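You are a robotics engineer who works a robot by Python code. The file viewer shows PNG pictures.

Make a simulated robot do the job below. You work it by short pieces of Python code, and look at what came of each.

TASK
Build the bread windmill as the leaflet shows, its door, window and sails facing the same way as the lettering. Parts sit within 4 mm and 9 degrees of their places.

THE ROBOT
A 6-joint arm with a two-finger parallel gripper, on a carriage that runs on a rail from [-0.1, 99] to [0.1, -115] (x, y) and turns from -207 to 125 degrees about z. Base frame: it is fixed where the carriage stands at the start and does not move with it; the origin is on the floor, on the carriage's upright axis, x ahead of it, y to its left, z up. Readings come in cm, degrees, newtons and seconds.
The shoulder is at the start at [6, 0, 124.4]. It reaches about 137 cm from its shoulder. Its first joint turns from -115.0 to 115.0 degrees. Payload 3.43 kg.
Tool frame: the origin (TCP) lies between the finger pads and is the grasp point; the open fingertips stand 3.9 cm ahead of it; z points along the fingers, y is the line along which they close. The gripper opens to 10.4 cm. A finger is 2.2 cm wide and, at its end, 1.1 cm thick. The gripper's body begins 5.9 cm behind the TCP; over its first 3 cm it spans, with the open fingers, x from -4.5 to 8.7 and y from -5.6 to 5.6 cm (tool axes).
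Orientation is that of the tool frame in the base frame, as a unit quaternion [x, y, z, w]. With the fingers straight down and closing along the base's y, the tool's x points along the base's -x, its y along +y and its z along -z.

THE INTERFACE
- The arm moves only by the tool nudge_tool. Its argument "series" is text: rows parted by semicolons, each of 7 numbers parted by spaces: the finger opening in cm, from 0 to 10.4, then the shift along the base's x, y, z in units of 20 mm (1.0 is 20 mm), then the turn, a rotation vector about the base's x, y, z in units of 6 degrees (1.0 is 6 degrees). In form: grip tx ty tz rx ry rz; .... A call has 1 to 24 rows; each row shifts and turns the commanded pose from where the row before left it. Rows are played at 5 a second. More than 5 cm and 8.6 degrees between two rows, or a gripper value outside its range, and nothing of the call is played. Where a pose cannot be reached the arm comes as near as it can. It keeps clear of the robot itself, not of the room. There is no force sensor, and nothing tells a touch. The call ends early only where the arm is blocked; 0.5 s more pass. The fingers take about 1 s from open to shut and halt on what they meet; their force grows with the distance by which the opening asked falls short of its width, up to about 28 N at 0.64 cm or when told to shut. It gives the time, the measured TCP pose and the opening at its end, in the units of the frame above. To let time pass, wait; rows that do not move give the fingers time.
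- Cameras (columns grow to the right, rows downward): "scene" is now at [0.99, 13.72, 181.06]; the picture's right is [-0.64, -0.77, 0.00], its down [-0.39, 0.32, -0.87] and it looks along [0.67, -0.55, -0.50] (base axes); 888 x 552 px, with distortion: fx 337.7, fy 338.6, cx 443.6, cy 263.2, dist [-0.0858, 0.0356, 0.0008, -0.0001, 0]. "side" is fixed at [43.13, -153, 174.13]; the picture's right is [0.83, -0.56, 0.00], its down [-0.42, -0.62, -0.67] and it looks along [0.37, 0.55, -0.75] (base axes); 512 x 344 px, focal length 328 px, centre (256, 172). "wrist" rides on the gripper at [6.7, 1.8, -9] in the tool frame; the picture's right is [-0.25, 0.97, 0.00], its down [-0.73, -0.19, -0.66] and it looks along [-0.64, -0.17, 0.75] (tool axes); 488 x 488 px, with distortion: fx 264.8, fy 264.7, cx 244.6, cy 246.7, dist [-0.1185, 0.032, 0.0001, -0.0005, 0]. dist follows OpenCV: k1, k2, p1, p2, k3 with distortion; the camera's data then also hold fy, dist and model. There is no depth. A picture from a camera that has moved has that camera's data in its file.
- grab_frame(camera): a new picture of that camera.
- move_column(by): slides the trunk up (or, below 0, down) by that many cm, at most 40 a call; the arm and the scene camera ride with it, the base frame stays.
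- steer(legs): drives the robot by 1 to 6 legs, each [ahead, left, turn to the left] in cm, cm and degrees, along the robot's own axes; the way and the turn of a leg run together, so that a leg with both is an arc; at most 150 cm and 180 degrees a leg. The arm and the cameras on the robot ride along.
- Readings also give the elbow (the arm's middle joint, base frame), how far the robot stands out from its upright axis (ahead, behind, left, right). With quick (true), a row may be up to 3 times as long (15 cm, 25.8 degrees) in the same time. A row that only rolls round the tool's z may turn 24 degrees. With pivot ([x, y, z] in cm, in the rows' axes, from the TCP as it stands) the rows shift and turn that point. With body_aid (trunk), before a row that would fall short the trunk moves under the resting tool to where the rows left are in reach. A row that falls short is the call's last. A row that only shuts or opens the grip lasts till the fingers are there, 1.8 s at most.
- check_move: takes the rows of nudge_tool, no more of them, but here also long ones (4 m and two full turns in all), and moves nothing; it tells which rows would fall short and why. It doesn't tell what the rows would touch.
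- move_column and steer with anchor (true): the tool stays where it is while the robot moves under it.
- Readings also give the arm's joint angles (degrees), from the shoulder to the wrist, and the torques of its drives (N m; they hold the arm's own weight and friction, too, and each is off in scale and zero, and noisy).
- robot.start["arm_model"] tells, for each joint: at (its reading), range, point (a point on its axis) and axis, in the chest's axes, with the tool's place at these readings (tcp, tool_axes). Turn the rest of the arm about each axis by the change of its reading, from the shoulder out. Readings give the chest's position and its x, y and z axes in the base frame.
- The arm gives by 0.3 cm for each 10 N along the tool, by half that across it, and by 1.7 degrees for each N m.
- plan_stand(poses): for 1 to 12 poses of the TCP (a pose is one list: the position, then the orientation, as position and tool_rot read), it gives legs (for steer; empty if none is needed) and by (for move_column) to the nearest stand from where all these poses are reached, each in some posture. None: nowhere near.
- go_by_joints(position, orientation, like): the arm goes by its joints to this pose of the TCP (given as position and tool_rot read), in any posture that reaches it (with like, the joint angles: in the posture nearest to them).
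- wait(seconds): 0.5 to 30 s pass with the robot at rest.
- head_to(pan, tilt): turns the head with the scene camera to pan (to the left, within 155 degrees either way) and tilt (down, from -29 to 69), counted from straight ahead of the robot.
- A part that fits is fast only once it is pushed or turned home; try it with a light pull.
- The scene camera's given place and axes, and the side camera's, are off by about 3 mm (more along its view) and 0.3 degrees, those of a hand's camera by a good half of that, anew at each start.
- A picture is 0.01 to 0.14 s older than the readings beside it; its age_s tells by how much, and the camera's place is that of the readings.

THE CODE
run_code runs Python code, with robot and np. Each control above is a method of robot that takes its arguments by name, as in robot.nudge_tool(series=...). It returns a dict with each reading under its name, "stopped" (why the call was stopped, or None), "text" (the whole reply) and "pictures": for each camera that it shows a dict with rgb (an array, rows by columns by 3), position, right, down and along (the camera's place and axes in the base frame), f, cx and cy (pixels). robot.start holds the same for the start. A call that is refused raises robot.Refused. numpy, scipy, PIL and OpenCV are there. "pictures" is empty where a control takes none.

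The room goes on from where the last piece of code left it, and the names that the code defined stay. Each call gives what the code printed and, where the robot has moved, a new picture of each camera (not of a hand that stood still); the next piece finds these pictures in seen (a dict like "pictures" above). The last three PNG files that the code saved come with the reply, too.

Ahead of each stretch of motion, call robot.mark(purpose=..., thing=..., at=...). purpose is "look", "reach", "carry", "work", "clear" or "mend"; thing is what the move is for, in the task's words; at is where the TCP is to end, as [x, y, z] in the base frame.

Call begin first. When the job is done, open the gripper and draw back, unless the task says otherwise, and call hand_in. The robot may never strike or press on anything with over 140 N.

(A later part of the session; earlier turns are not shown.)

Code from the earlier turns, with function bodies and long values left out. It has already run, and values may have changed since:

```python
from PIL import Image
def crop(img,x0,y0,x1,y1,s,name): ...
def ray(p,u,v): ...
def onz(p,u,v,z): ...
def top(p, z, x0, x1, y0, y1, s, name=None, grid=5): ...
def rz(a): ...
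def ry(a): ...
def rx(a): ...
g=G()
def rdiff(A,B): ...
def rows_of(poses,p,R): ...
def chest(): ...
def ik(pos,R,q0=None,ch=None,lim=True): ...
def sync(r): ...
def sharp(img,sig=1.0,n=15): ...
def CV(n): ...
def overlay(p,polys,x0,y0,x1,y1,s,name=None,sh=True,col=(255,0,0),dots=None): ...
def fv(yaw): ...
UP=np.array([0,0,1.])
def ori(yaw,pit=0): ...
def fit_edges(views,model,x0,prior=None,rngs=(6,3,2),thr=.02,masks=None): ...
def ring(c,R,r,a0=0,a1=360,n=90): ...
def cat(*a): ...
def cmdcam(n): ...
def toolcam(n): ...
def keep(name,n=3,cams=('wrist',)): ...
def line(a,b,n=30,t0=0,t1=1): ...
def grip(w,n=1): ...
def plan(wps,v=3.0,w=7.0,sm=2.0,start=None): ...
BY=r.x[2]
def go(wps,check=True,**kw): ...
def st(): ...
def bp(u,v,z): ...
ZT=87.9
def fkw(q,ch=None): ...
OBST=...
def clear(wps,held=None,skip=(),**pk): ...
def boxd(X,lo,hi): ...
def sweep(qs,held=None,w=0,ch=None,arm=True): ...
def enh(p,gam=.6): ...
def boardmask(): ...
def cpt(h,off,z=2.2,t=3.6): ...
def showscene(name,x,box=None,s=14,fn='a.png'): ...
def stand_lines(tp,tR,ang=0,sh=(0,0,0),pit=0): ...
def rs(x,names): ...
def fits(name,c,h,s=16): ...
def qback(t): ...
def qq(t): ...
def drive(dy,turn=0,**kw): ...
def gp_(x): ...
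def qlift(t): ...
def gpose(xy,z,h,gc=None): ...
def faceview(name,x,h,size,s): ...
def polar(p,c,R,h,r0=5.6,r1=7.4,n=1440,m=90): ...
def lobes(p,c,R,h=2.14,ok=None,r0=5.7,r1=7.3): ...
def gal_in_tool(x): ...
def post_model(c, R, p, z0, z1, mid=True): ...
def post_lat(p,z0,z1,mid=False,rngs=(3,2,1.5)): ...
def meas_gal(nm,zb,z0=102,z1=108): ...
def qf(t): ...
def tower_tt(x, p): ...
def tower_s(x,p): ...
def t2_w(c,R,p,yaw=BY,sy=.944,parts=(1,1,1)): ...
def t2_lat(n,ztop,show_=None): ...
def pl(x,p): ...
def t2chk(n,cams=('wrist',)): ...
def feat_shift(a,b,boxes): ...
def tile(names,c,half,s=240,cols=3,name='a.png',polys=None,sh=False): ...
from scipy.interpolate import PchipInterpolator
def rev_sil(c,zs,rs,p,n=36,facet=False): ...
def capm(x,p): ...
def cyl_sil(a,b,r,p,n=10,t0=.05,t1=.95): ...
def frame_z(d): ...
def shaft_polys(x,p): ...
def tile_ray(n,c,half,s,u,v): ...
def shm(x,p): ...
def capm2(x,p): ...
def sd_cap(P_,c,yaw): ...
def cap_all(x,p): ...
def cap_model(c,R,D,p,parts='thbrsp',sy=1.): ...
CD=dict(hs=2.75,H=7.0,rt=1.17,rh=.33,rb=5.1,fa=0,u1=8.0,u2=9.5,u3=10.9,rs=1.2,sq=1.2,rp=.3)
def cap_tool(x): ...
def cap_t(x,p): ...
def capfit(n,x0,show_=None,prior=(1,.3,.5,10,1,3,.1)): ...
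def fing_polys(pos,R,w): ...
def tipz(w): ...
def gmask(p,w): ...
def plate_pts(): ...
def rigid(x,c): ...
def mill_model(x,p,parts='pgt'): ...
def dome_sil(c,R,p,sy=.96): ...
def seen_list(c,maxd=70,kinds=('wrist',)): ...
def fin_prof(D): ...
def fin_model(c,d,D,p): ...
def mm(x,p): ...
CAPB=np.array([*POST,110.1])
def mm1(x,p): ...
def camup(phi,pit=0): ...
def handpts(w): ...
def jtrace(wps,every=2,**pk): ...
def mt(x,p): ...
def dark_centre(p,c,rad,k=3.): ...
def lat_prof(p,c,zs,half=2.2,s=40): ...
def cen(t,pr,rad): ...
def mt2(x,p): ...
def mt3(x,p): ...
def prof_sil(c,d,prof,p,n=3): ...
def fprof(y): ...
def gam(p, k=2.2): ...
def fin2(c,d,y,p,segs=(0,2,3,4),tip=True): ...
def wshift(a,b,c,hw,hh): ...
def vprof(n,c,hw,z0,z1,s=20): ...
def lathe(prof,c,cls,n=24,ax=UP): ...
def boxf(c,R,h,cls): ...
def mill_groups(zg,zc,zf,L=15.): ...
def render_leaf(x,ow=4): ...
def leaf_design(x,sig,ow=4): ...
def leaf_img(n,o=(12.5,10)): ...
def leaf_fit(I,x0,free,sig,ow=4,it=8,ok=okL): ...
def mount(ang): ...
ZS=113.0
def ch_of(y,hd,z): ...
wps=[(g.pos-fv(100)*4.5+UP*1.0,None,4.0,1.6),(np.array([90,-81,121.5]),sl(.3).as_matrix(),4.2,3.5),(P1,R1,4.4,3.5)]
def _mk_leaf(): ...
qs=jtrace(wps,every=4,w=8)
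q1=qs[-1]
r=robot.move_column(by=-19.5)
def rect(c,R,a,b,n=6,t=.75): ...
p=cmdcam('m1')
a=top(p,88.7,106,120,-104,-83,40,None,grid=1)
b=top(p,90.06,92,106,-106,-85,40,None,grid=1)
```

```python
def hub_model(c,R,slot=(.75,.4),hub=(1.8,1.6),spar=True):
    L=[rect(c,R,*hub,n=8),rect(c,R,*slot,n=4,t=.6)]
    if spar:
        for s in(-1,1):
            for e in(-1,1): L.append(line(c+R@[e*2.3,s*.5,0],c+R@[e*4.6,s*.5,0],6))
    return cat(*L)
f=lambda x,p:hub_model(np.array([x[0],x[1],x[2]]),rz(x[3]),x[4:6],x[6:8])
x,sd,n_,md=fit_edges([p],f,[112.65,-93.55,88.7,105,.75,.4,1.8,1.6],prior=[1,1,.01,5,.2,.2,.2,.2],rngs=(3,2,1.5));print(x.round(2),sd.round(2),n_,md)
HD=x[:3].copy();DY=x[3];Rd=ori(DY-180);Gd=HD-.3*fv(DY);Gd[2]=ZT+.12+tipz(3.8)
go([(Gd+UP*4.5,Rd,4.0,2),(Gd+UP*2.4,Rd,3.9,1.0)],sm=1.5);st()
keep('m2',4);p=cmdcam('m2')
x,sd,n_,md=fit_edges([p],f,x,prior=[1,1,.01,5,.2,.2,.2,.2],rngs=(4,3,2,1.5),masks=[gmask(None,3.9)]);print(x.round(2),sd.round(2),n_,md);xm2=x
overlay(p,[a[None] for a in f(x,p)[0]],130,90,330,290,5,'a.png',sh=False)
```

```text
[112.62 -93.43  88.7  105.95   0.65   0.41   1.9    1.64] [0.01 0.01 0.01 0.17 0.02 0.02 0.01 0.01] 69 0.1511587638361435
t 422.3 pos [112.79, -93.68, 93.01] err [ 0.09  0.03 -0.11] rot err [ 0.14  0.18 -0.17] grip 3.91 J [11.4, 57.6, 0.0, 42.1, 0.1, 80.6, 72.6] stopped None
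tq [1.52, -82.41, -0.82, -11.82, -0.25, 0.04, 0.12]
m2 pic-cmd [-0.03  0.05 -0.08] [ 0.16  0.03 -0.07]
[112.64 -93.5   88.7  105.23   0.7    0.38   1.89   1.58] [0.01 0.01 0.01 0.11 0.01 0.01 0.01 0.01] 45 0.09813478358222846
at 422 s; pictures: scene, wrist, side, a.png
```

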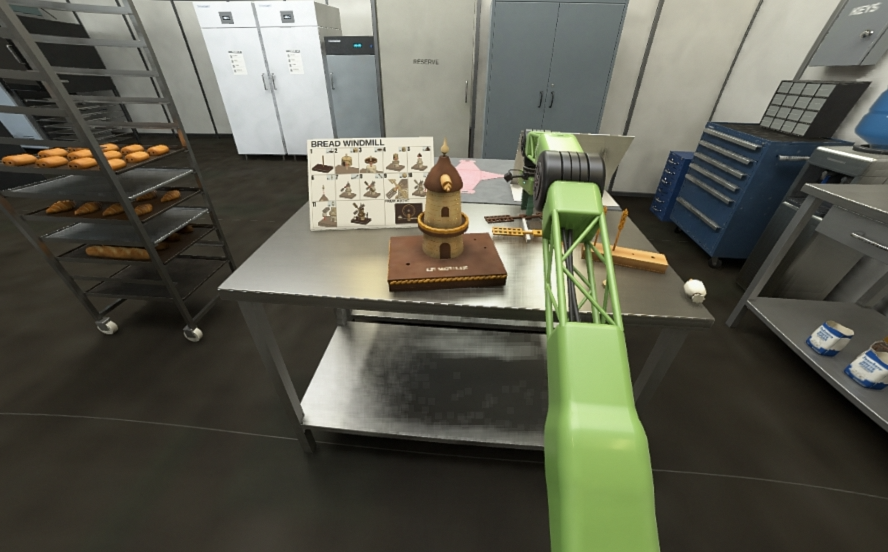

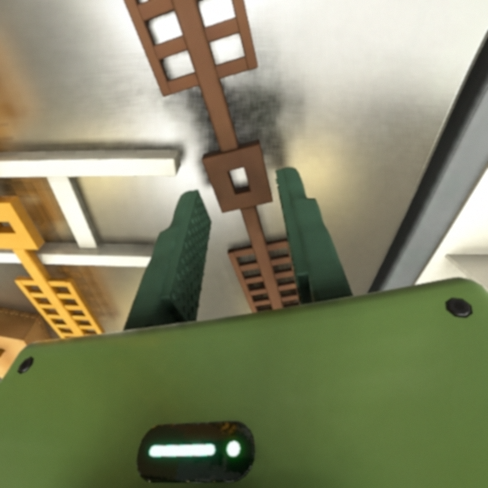

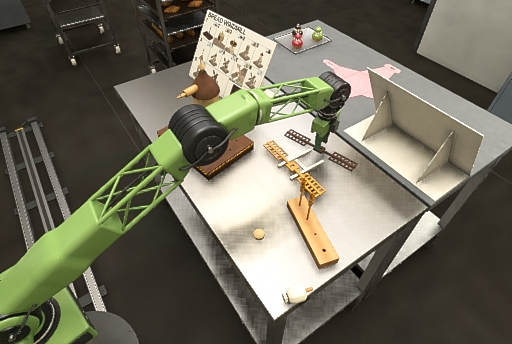

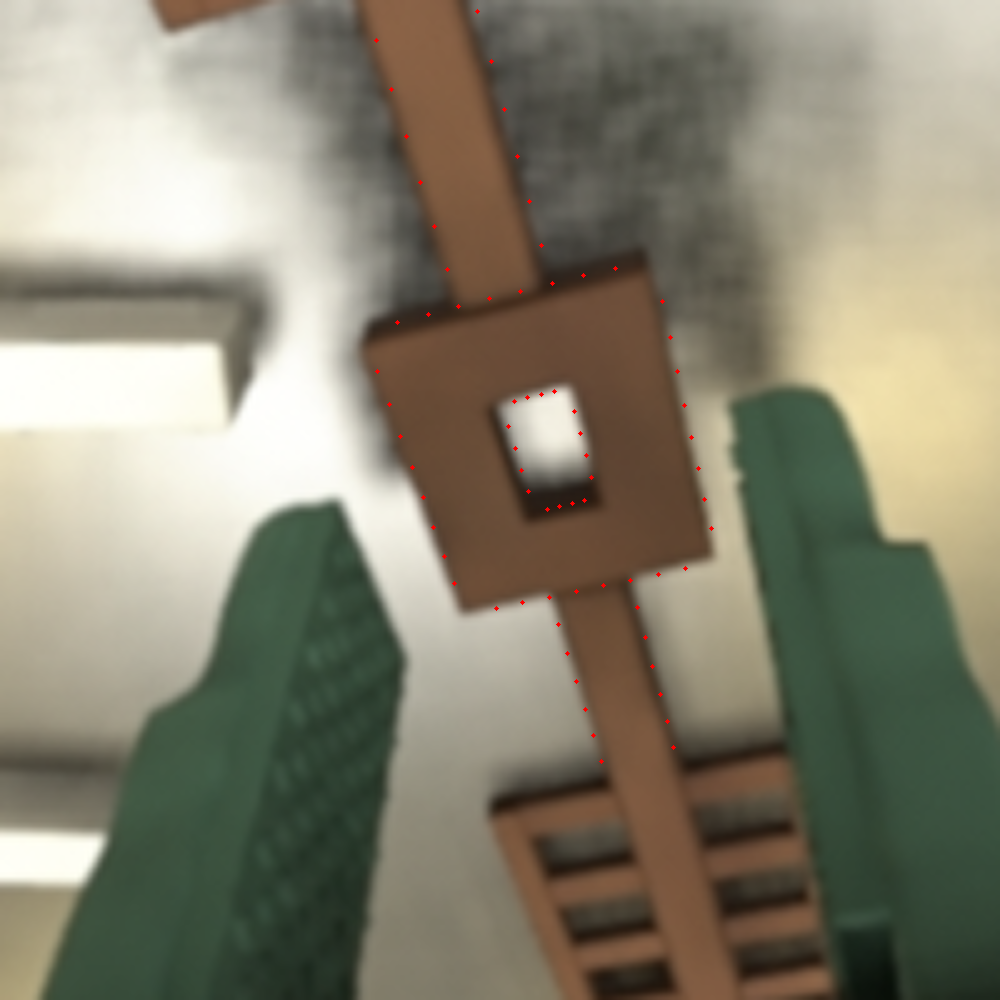

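```python
HD=np.array([112.66,-93.55,88.7]);DY=105.4;Rd=ori(DY-180);Gd=HD-.3*fv(DY);Gd[2]=ZT+.18+tipz(3.8)
go([(Gd+UP*.8,Rd,3.9,.9),(Gd,Rd,3.9,.45)],sm=1);st();keep('m3',3)
grip(2.9,2);st();keep('m4',3)
print('F',44*(g.last['grip_width']-2.9))
ims=[overlay(toolcam(n),[],160,120,320,290,5,sh=False) for n in('m3','m4')];Image.fromarray(np.hstack(ims)).save('a.png')
```

```text
t 423.7 pos [112.72, -93.67, 90.91] err [-0.02  0.17  0.13] rot err [-0.02  0.16 -0.03] grip 3.91 J [11.5, 57.9, 0.0, 44.2, 0.1, 78.1, 73.1] stopped None
tq [2.55, -79.76, 0.25, -10.97, -0.4, 0.41, 0.15]
m3 pic-cmd [-0.08  0.11 -0.13] [0.18 0.03 0.03]
t 424.5 pos [112.76, -93.7, 90.75] err [ 0.02  0.14 -0.03] rot err [-0.02  0.16 -0.03] grip 3.1 J [11.5, 57.9, 0.0, 44.3, 0.1, 77.9, 73.1] stopped None
tq [1.45, -81.9, -0.25, -12.15, -0.3, 0.09, 0.05]
m4 pic-cmd [ 0.01  0.13 -0.11] [0.17 0.09 0.06]
F 8.800000000000008
at 425 s; pictures: scene, wrist, side, a.png
```

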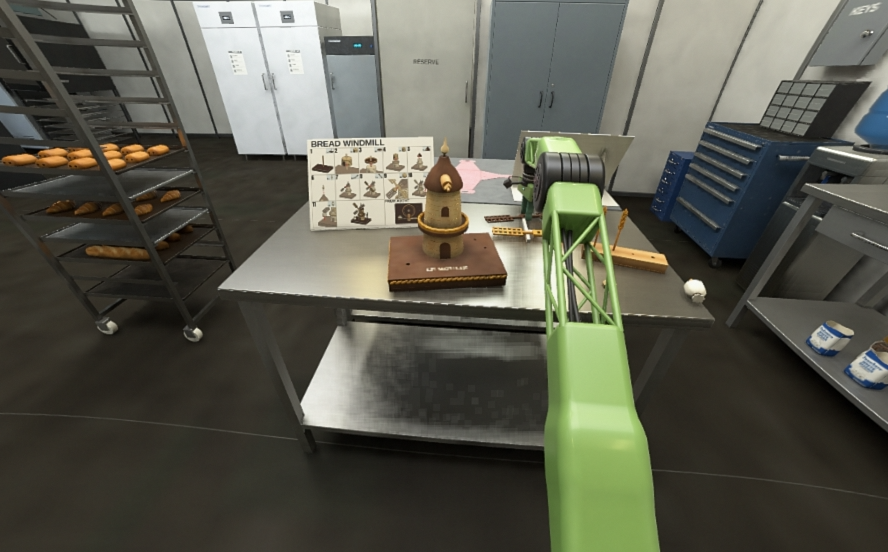

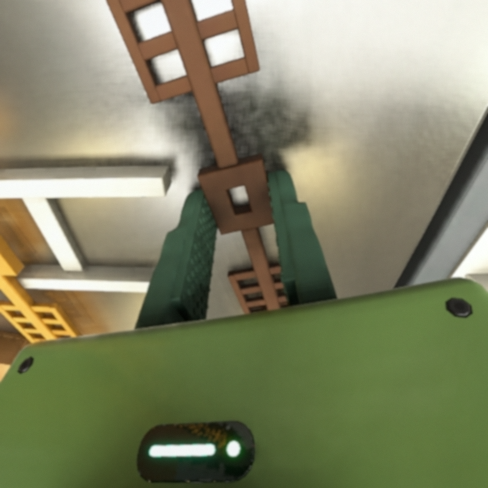

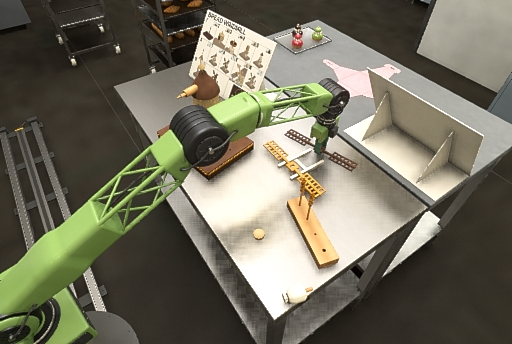

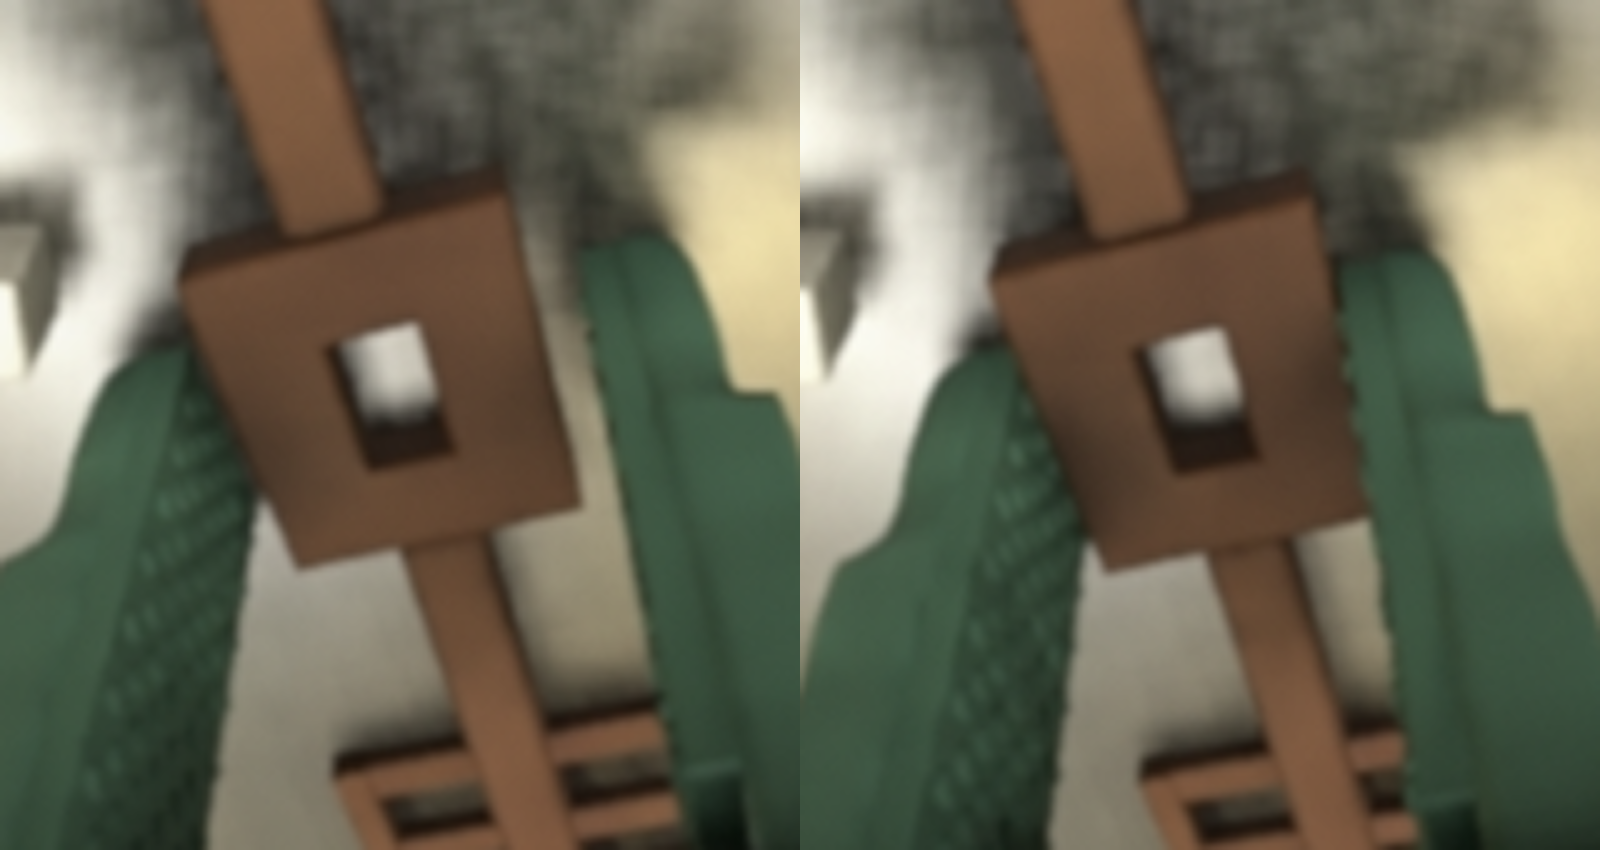

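```python
def hub_t(x,p,slot=(.75,.4),hub=(1.8,1.6),parts='hs'):
    c=np.array(x[:3]);R=rz(x[3])@ry(x[4])@rx(x[5]);L=[]
    if 'h' in parts: L.append(rect(c,R,*hub,n=8))
    if 's' in parts: L.append(rect(c,R,*slot,n=5,t=.6))
    return cat(*L)
p=enh(toolcam('m3'),.5);q=enh(toolcam('m4'),.5)
def corners(p,c,R,a,b): return [c+R@[sa*a,sb*b,0] for sa,sb in((1,-1),(1,1),(-1,1),(-1,-1),(1,-1))]
# corners read off the enlarged picture (m4): hub and slot, front face
def px(X,Y,x0=160,y0=120,s=5,off=800): return ((X-off+.5)/s-.5+x0,(Y+.5)/s-.5+y0)
pc=toolcam('m4')
for z in(1.75,1.85,1.95):
    H=np.array([onz(pc,*px(*a),z) for a in[(993,280),(1311,198),(1108,573)]]);S=np.array([onz(pc,*px(*a),z) for a in[(1133,347),(1224,326),(1261,459),(1177,475)]])
    print(z,H[:,:2].round(2).tolist(),S[:,:2].round(2).tolist())
HS=np.array([[x+.3,y,z] for x in(-15,-10,-5,0,5,10,15) for y in(-2.4,2.4) for z in(1.85,2.65)])
def jpath(keys,n):
    K=np.array(keys,float);d=np.r_[0,np.cumsum(np.linalg.norm(np.diff(K,axis=0)*[1.5,1.5,0,1,.4,.5,.3],axis=1))]
    return PchipInterpolator(d,K)(np.linspace(0,d[-1],n))
qa,_=ik(Gd+UP*7,Rd);qc,e1=ik(bp(-18,-13,ZS+1.5),mount(45),[0,10,0,140,0,-70,45]);qd,e2=ik(bp(-17.5,-1.5,ZS),mount(45),qc)
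qb=np.array([12,27,0,100,0,0,58.])
print(qa.round(),qc.round(),qd.round(),e1,e2)
qs=jpath([qa,qb,qc,qd],24)
for q in qs[::2]: print(q[[0,1,3,4,5,6]].round(),fkw(q)[0].round(1))
sweep(qs,HS,3.1)
```

```text
1.75 [[2.22, -1.36], [2.24, 1.58], [-1.28, -1.4]] [[1.23, -0.34], [1.23, 0.54], [-0.29, 0.52], [-0.26, -0.34]]
1.85 [[2.18, -1.39], [2.2, 1.58], [-1.35, -1.43]] [[1.18, -0.36], [1.18, 0.52], [-0.35, 0.5], [-0.32, -0.36]]
1.95 [[2.14, -1.42], [2.16, 1.58], [-1.43, -1.46]] [[1.13, -0.38], [1.13, 0.51], [-0.42, 0.49], [-0.39, -0.38]]
[11. 57.  0. 37.  0. 86. 73.] [  4.   7.   0. 144.  -5. -61.  47.] [-13.   9.   0. 143.  13. -64.  39.] 4.540393505972076e-07 1.09829285465167e-06
[11. 57. 37.  0. 86. 73.] [112.7 -93.8  97.8]
[12. 52. 48.  0. 71. 70.] [112.6 -94.3  99.1]
[12. 47. 59.  0. 56. 68.] [111.5 -94.5 100.6]
[12. 41. 70.  0. 41. 65.] [109.4 -94.6 102.1]
[12. 36. 81.  0. 26. 63.] [106.3 -94.5 103.8]
[12. 31. 92.  0. 12. 60.] [102.1 -94.4 105.6]
[ 12.  26. 103.  -0.  -4.  57.] [ 96.7 -94.2 107.5]
[ 11.  20. 116.  -1. -22.  55.] [ 88.6 -92.5 109.6]
[  9.  13. 130.  -3. -40.  53.] [ 78.6 -89.3 111.7]
[  6.   9. 140.  -5. -55.  50.] [ 69.8 -85.6 113.5]
[  3.   7. 144.  -5. -61.  47.] [ 66.5 -81.6 114.7]
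[ -7.   8. 144.   6. -63.  42.] [ 65.7 -75.  114.3]
{'table': (7.2, 0), 'base': (6.3, 12), 'post': (9.3, 16), 't1': (6.3, 16), 't2': (5.0, 16), 'ears': (11.8, 12), 'stand2': (7.7, 0), 'table2': (9.0, 0), 'cap': (4.1, 23), 'gallery': (3.8, 16), 'finial': (14.1, 23)}
at 425 s; pictures: none, as the robot has not moved
```

```python
SLOT=np.array([.42,.08,1.87]);Rm=mount(45)
Pv=bp(-17,-3,ZS)-Rm@[SLOT[0],SLOT[1],0]
qa,_=ik(Gd+UP*6,Rd);qc,e1=ik(bp(-17.6,-13,ZS+.7),Rm,[0,10,0,140,0,-70,45]);qd,e2=ik(Pv,Rm,qc)
qs=jpath([qa,[13,27,0,100,0,0,60.],[12.5,12,0,133,0,-44,53],qc,qd],30)
sweep(qs,HS,3.1)
wps=[(Gd+UP*2.5,Rd,None,1.0)]+[(*fkw(q),None,3.2) for q in qs[:-1]]+[(Pv,Rm,None,2)]
ps=plan(wps,w=7,sm=2.5);print(len(ps));clear(wps,held=HS,sm=2.5)
robot.mark(purpose='carry',thing='dark sail',at=(bp(-10.6,0,ZS)).round(2).tolist())
print(robot.check_move(series='; '.join(rows_of([ps[int(i)] for i in np.linspace(0,len(ps)-1,24).round()],g.pos,g.R)))['text'])
```

```text
{'table': (6.2, 0), 'base': (7.3, 15), 'post': (13.0, 24), 't1': (9.7, 27), 't2': (8.7, 24), 'ears': (9.8, 18), 'stand2': (7.4, 1), 'table2': (8.3, 0), 'cap': (3.8, 29), 'gallery': (7.6, 24), 'finial': (13.7, 29)}
30
30 rows; clearance {'table': (0.23, 0.0), 'cap': (3.81, 6.9)}
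would fall short: row 5, 6, 7, 8, 9, 10, 11, 12, 13, 14, 15, 16, 17, 18, 19, 20, 21, 22, 23, 24 (row 5: the arm would meet the robot's body; short by 0.3 cm and 1.0 degrees; another posture of the arm reaches the last pose; with body_aid the robot looks for a place from which the rows are in reach)
at 425 s; pictures: scene, wrist, side
```

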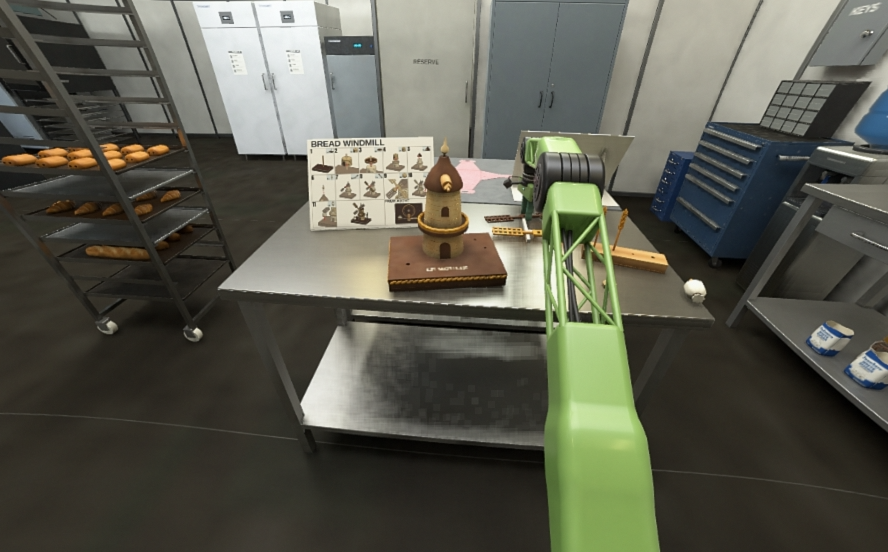

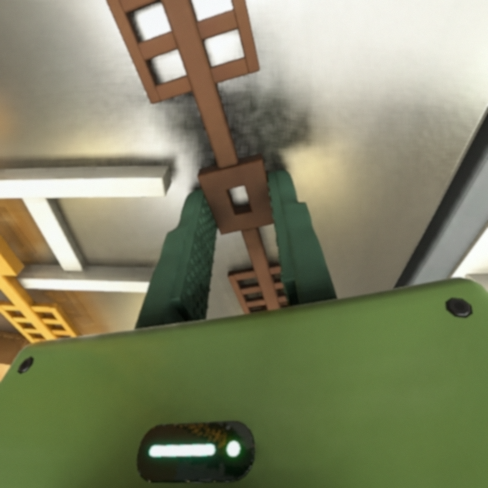

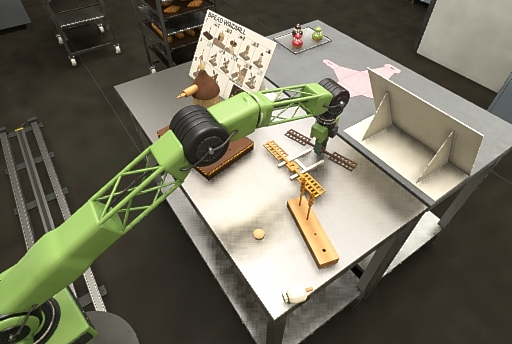

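```python
def chkq(qs):
    ps=[(*fkw(q),g.grip) for q in qs];return robot.check_move(series='; '.join(rows_of(ps,g.pos,g.R)))['text']
base=jpath([qa,[11,27,0,100,0,0,60.],[11,12,0,133,0,-44,53],[8,8,0,142,0,-58,48]],10)
print(chkq(base))
for sgn in(1,-1):
    tail=[np.array([j,8,0,142,0,-58,48.]) for j in (np.arange(9,22,1.) if sgn>0 else -np.arange(9,22,1.))]
    print(sgn,chkq(list(base)+tail)[:200])
```

```text
every row is in reach
1 would fall short: row 15, 16, 17, 18, 19, 20, 21, 22, 23 (row 15: the arm would meet the robot's body; short by 1.3 cm and 1.0 degrees; no clear posture reaches the last pose from here; it does with t
-1 would fall short: row 14, 15, 16, 17, 18, 19, 20, 21, 22, 23 (row 14: the arm would meet the robot's body; short by 0.5 cm and 0.0 degrees; no clear posture reaches the last pose from here; it does wi
at 425 s; pictures: scene, wrist, side
```

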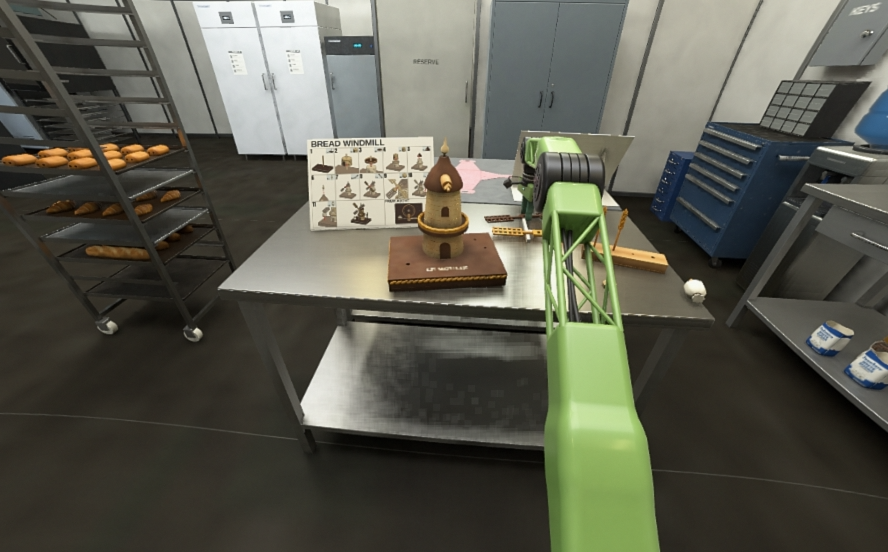

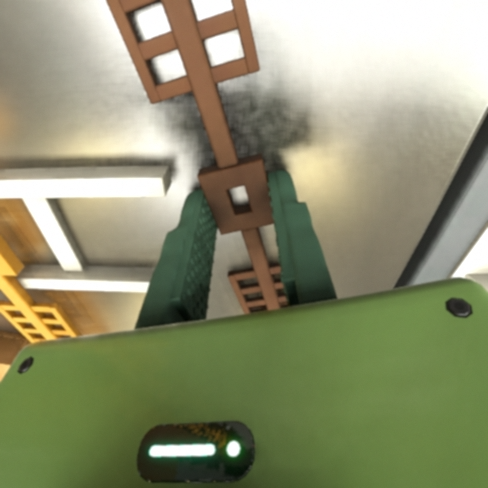

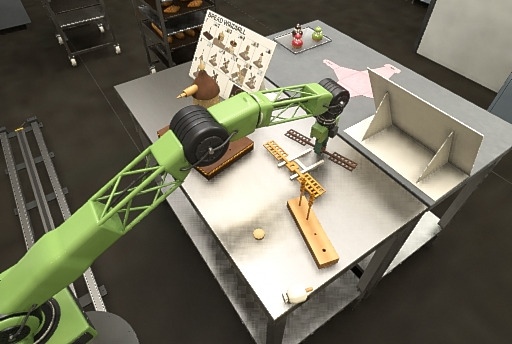

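```python
c0,C0=chest();hd0=g.last['robot x, y, heading'][2];cc=np.array([*g.last['robot x, y, heading'][:2],0])
def ch_turn(a): return (cc+rz(a)@(c0-cc),rz(hd0+a))
TURN=9.5
qd,e2=ik(Pv,Rm,[0,10,0,140,0,-70,45],ch_turn(TURN));print(qd.round(1),e2)
qs=jpath([qa,[11.3,27,0,100,0,0,60.],[10.8,13,0,131,2,-44,51],[5,9.5,0,142,7,-60,44],qd],28)
sweep(qs,HS,3.1);sweep([qd]*6,HS,3.1,[ch_turn(a) for a in np.linspace(0,TURN,6)])
wps=[(Gd+UP*2.5,Rd,None,1.0)]+[(*fkw(q),None,3.2) for q in qs]
m=clear(wps,held=HS,sm=2.5,skip=('table',))
assert m>3
go(wps,sm=2.5);st();keep('m5',2)
print(feat_shift('m4','m5',[(215,172,262,222)]))
```

```text
[  0.7   9.3   0.  143.1   8.8 -62.7  40.9] 4.770641952541953e-07
{'table': (6.2, 0), 'base': (6.3, 16), 'post': (11.8, 27), 't1': (8.5, 27), 't2': (7.4, 27), 'ears': (12.0, 19), 'stand2': (7.4, 0), 'table2': (8.3, 0), 'cap': (8.1, 27), 'gallery': (6.1, 27)}
{'table': (12.8, 0), 'base': (8.8, 0), 'post': (11.8, 0), 't1': (7.8, 2), 't2': (7.3, 1), 'cap': (3.5, 4), 'gallery': (6.1, 0), 'finial': (13.7, 5)}
26 rows; clearance {}
t 430.5 pos [68.04, -83.55, 113.13] err [-0.03  0.25 -0.11] rot err [ 0.22  0.38 -0.15] grip 3.1 J [0.4, 9.3, 0.0, 143.1, 9.5, -62.4, 40.8] stopped None
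tq [1.9, -28.26, -0.21, -7.79, -0.46, -1.66, 0.16]
m5 pic-cmd [-0.03  0.13 -0.03] [ 0.05  0.32 -0.06]
[array([-0.23,  2.66])]
at 430 s; pictures: scene, wrist, side
```

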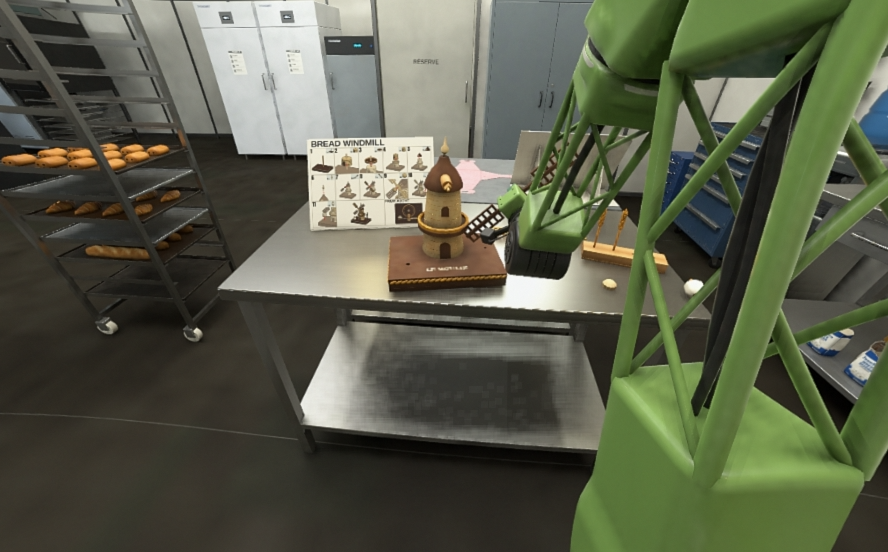

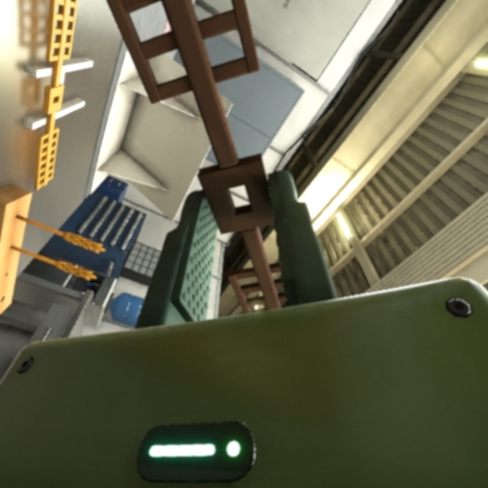

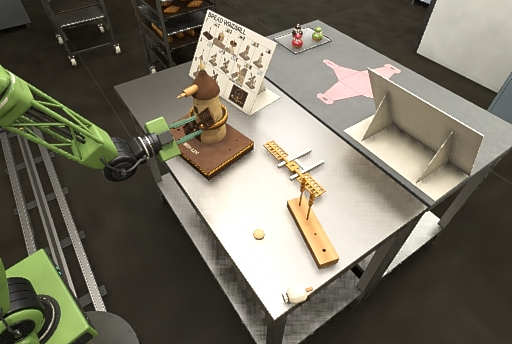

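```python
drive(0,TURN);st()
keep('m6',5,('wrist','scene','side'))
print(g.pos-Pv,rdiff(Rm,g.R))
p=CV('m6')
def key_polys(c,R,kl=.7,kw=.35):
    """c: cap base centre, R: cap axes (x along shaft, towards the viewer)"""
    s=UP*CD['hs'];a=np.array([0,1,1])/np.sqrt(2);b=np.array([0,-1,1])/np.sqrt(2);X=np.array([1.,0,0]);F=frame_z(X)
    Q=lambda u:np.array([s+X*u+a*i*kl+b*j*kw for i,j in((1,1),(1,-1),(-1,-1),(-1,1),(1,1))])
    cl=lambda r:np.vstack([r,r[:1]])
    L=[Q(CD['u1']),Q(CD['u2']),cl(ring(s+X*CD['u1'],F,1.19,n=24)[0]),cl(ring(s+X*CD['u3'],F,.3,n=12)[0]),cl(ring(np.zeros(3),np.eye(3),5.0,n=32)[0])]
    return [c+l@R.T for l in L]
overlay(enh(p,.7),key_polys(CAPB,rz(BY+180)),150,30,390,270,4,'a.png',sh=False)
```

```text
drive [-0.13, -92.15, 19.3] [65.72, -72.52, 113.13] None 3.1 
tq [2.51, -28.75, 0.41, -7.54, -0.4, -1.41, 0.18]
m6 pic-cmd [ 0.04 -0.17 -0.01] [-0.11 -0.26  0.28]
[-0.07  0.25 -0.11] [ 0.15  0.43 -0.41]
at 432 s; pictures: scene, wrist, side, a.png
```

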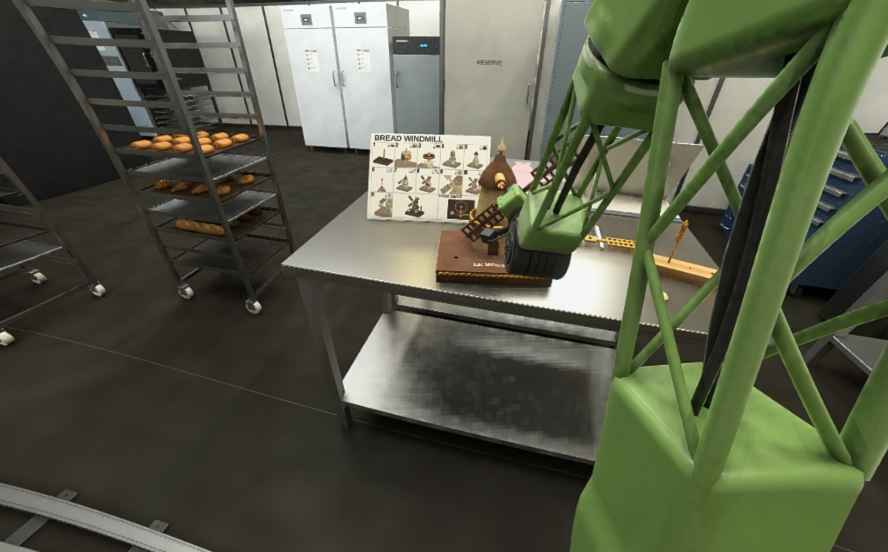

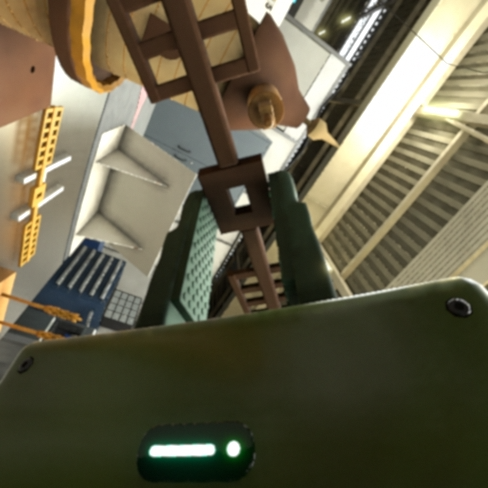

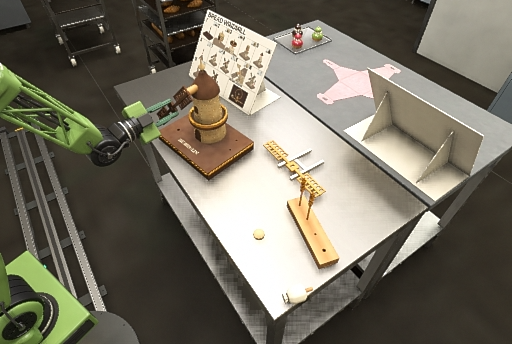

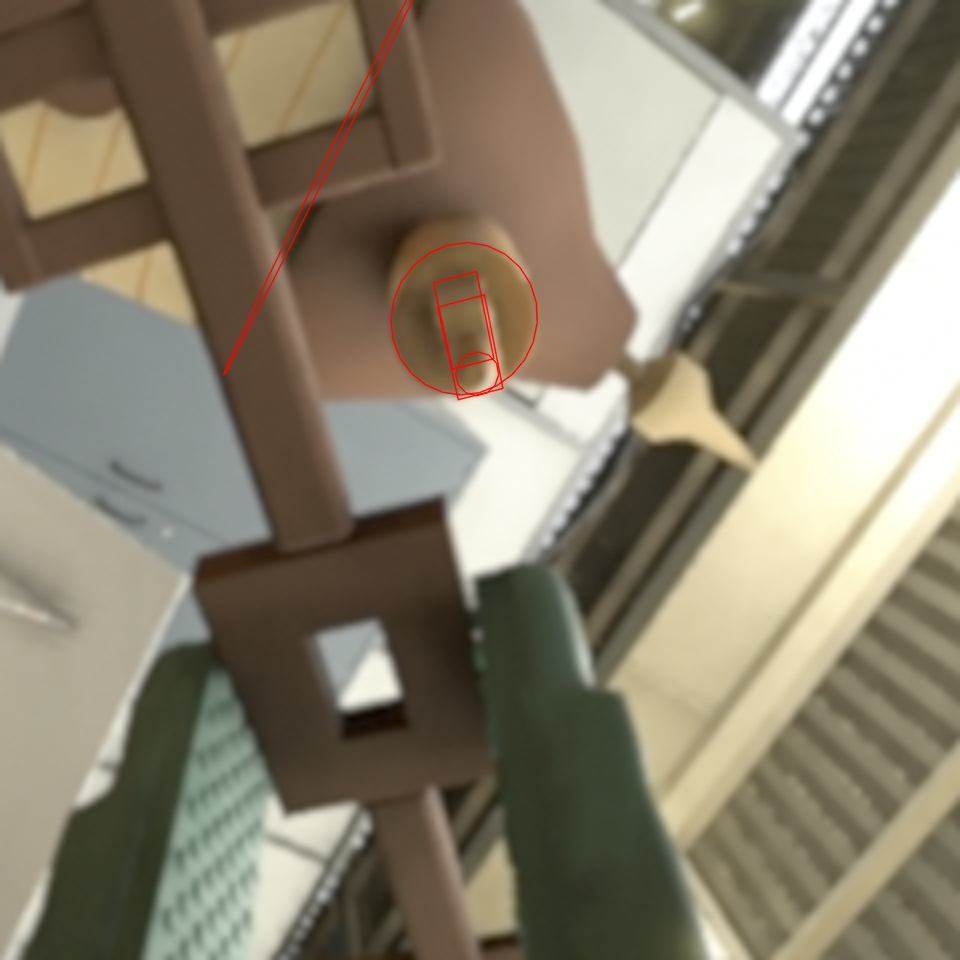

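```python
keep('m6',12)
p=cmdcam('m6');q=enh(p,.6);q['rgb']=sharp(q['rgb'],1.0,8)
a=overlay(q,[],235,75,300,140,11,sh=False);b=overlay(q,key_polys(CAPB,rz(BY+180)),235,75,300,140,11,sh=False)
Image.fromarray(np.hstack([a,b])).save('a.png')
# key dimensions from the earlier close views
ims=[]
for n,x in(('j10',[5.75,0,-.08,0,0,0,.96]),('j14',[5.63,.04,.39,0,0,0,1])):
    c,R=cap_tool(x);ims.append(overlay(toolcam(n),key_polys(c,R@np.diag([1,x[6],1]))[:4],180,95,275,225,7,sh=False))
Image.fromarray(np.hstack(ims)).save('b.png')
tile(['m6_scene','m6_side','m1_scene'],bp(-7,0,ZS),8,s=560,cols=3,name='c.png',polys=key_polys(CAPB,rz(BY+180)))
```

```text
m6 pic-cmd [ 0.04 -0.17 -0.01] [-0.11 -0.26  0.28]
at 432 s; pictures: a.png, b.png, c.png
```

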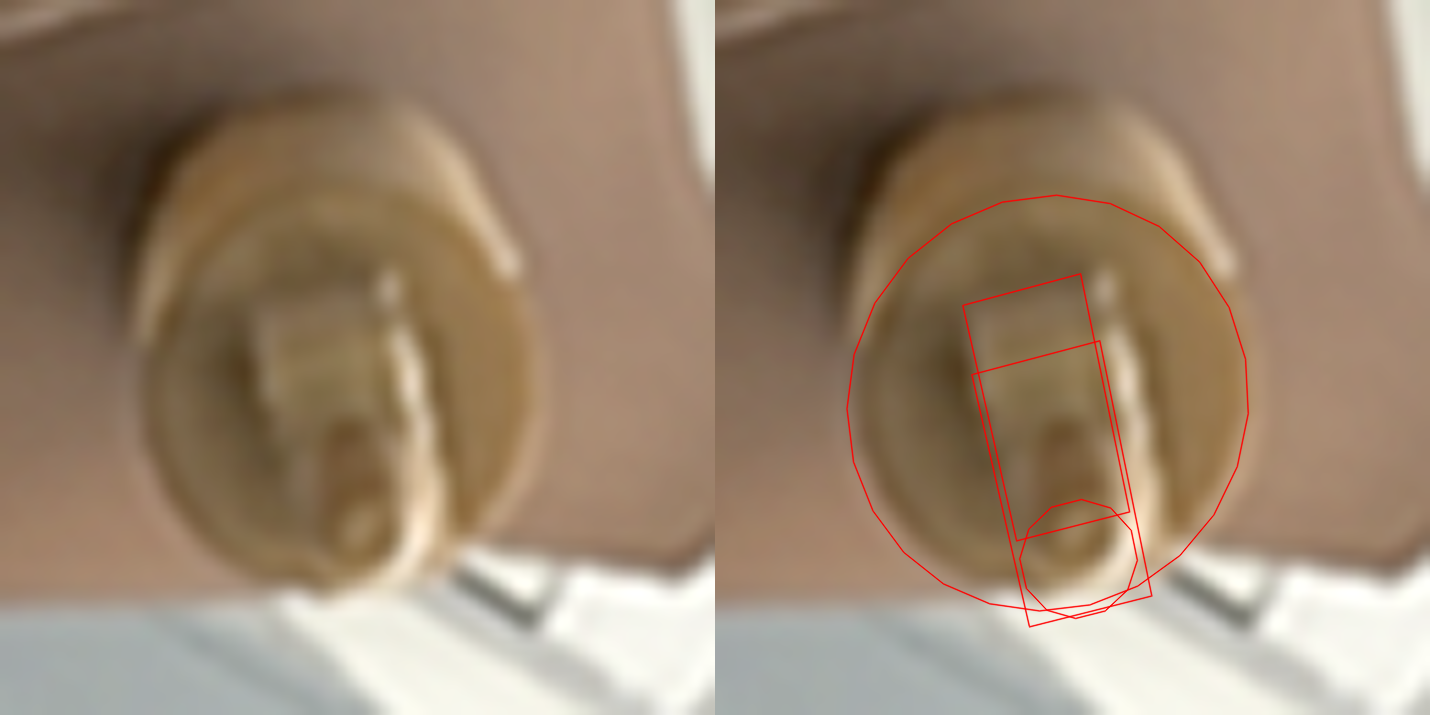

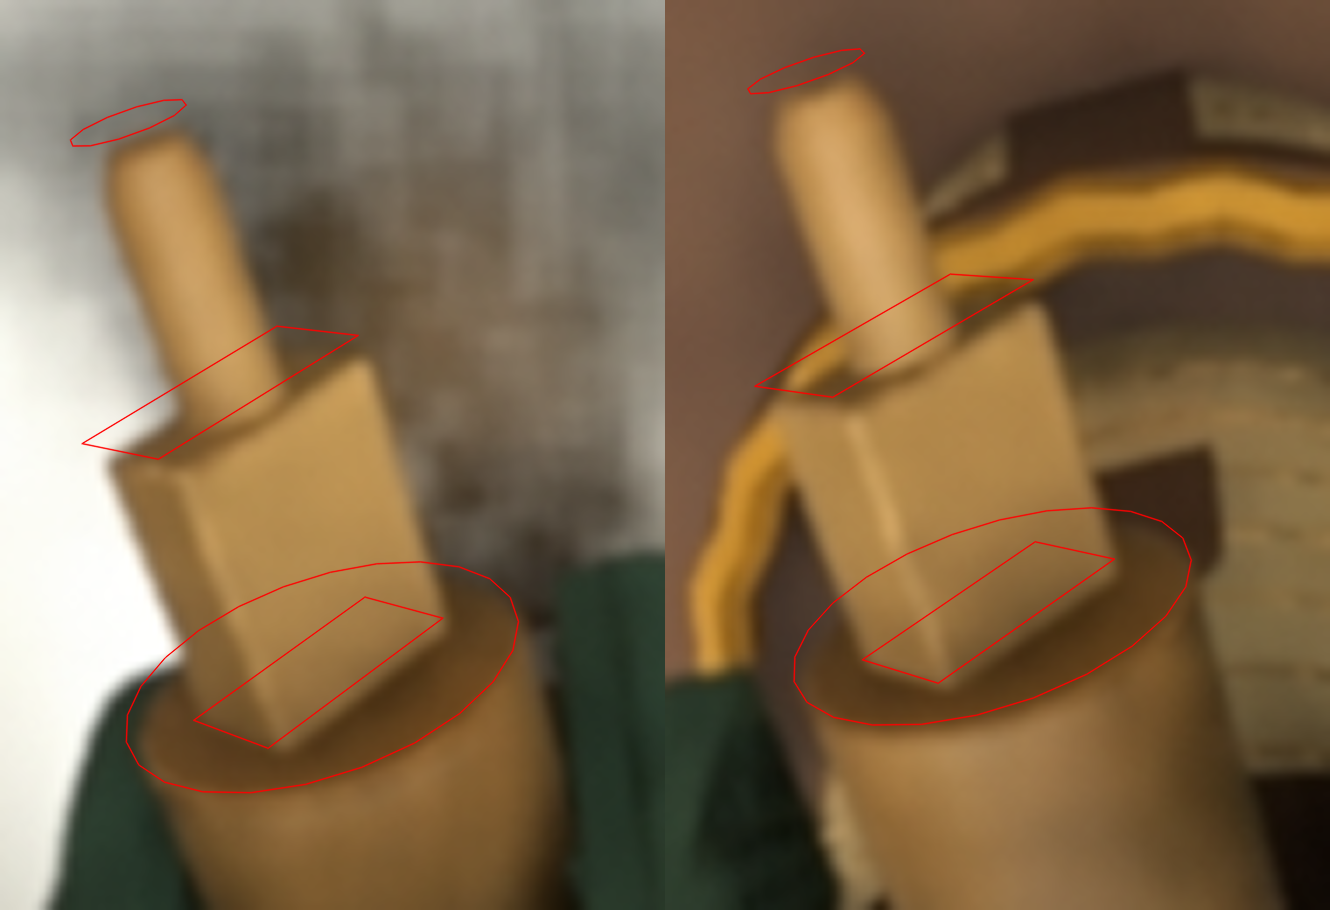

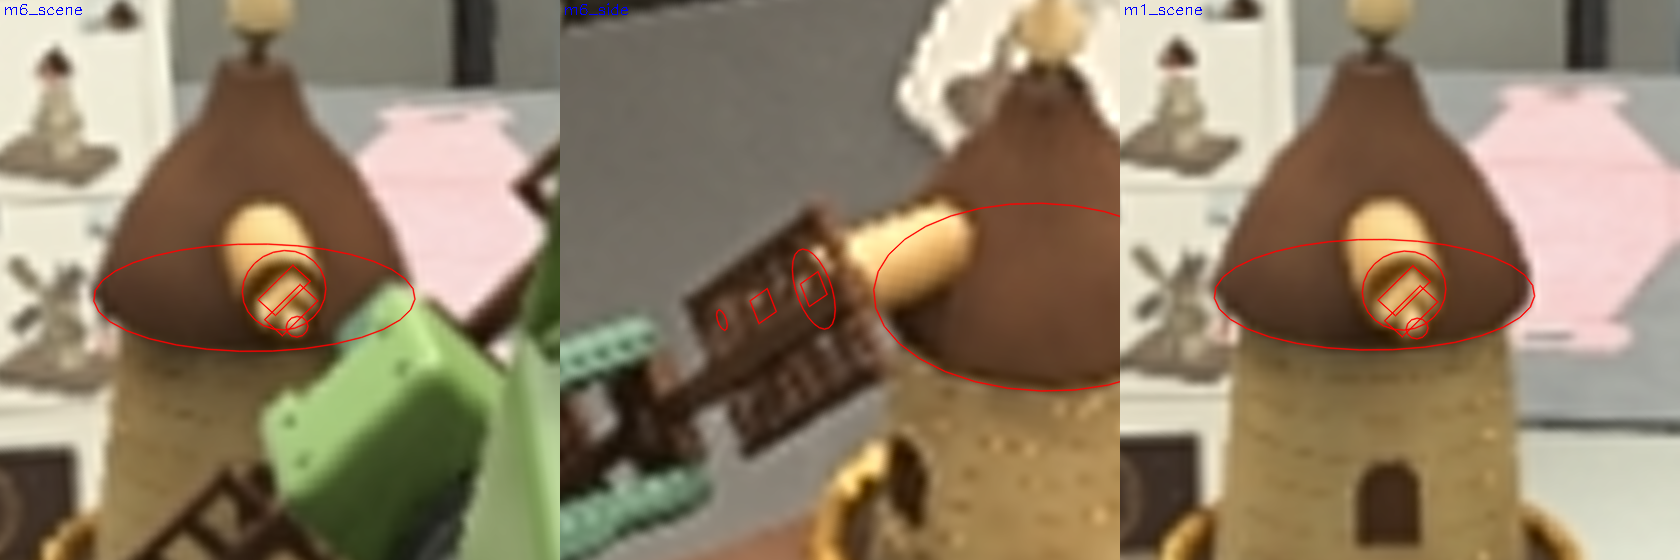

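```python
CD.update(u2=9.47,u3=10.78)
p=cmdcam('m6');ex,ey=Rm[:,0],Rm[:,1];F_=frame_z(fv(BY))
f=lambda x,p:ring(bp(-7.89,0,CAPB[2]+CD['hs'])+ex*x[0]+ey*x[1],F_,x[2],n=48)
x,sd,n_,md=fit_edges([enh(p,.6)],f,[.1,.05,1.17],prior=[1,1,.02],rngs=(2,1.5,1.5),thr=.008);print(x.round(3),sd.round(3),n_,md)
def onplane(p,u,v,c,n):
    o,d=ray(p,u,v);return o+d*((c-o)@n)/(d@n)
c0_=bp(-10.78,0,CAPB[2]+CD['hs']);tip=onplane(p,(368+.5)/11-.5+235,(537+.5)/11-.5+75,c0_,fv(BY));print('tip',(tip-c0_)@Rm)
AX=bp(0,0,CAPB[2]+CD['hs'])+ex*.1+ey*.05
def sail_pose(ub,off=(0,0),R=None,th=.8):
    """TCP that puts the hub's back face at distance ub in front of the post"""
    R=Rm if R is None else R
    return AX-fv(BY)*ub+R@[off[0],off[1],0]-R@(SLOT+[0,0,th])
wps=[(sail_pose(12.6),Rm,None,1.2),(sail_pose(11.05),Rm,None,.5)]
go(wps,sm=1.5);st()
keep('m7',8,('wrist','side'))
p=cmdcam('m7');q=enh(p,.5);q['rgb']=sharp(q['rgb'],1.0,8)
a=overlay(q,[],205,160,275,235,10,sh=False);b=overlay(q,key_polys(CAPB+AX-bp(0,0,CAPB[2]+CD['hs']),rz(BY+180))[1:4:2],205,160,275,235,10,sh=False)
Image.fromarray(np.hstack([a,b])).save('a.png')
```

```text
[0.05 0.02 1.14] [0.01 0.01 0.01] 40 0.15633192066149795
tip [ 0.07  0.05 -0.  ]
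t 434.2 pos [68.53, -69.25, 113.27] err [ 0.1  -0.15  0.05] rot err [-0.13 -0.13  0.25] grip 3.1 J [-2.2, 11.6, 0.0, 139.4, 11.9, -61.7, 39.0] stopped None
tq [1.75, -31.46, -0.16, -7.97, -0.43, -1.51, 0.19]
m7 pic-cmd [ 0.07 -0.28  0.03] [-0.19 -0.24  0.32]
at 434 s; pictures: scene, wrist, side, a.png
```

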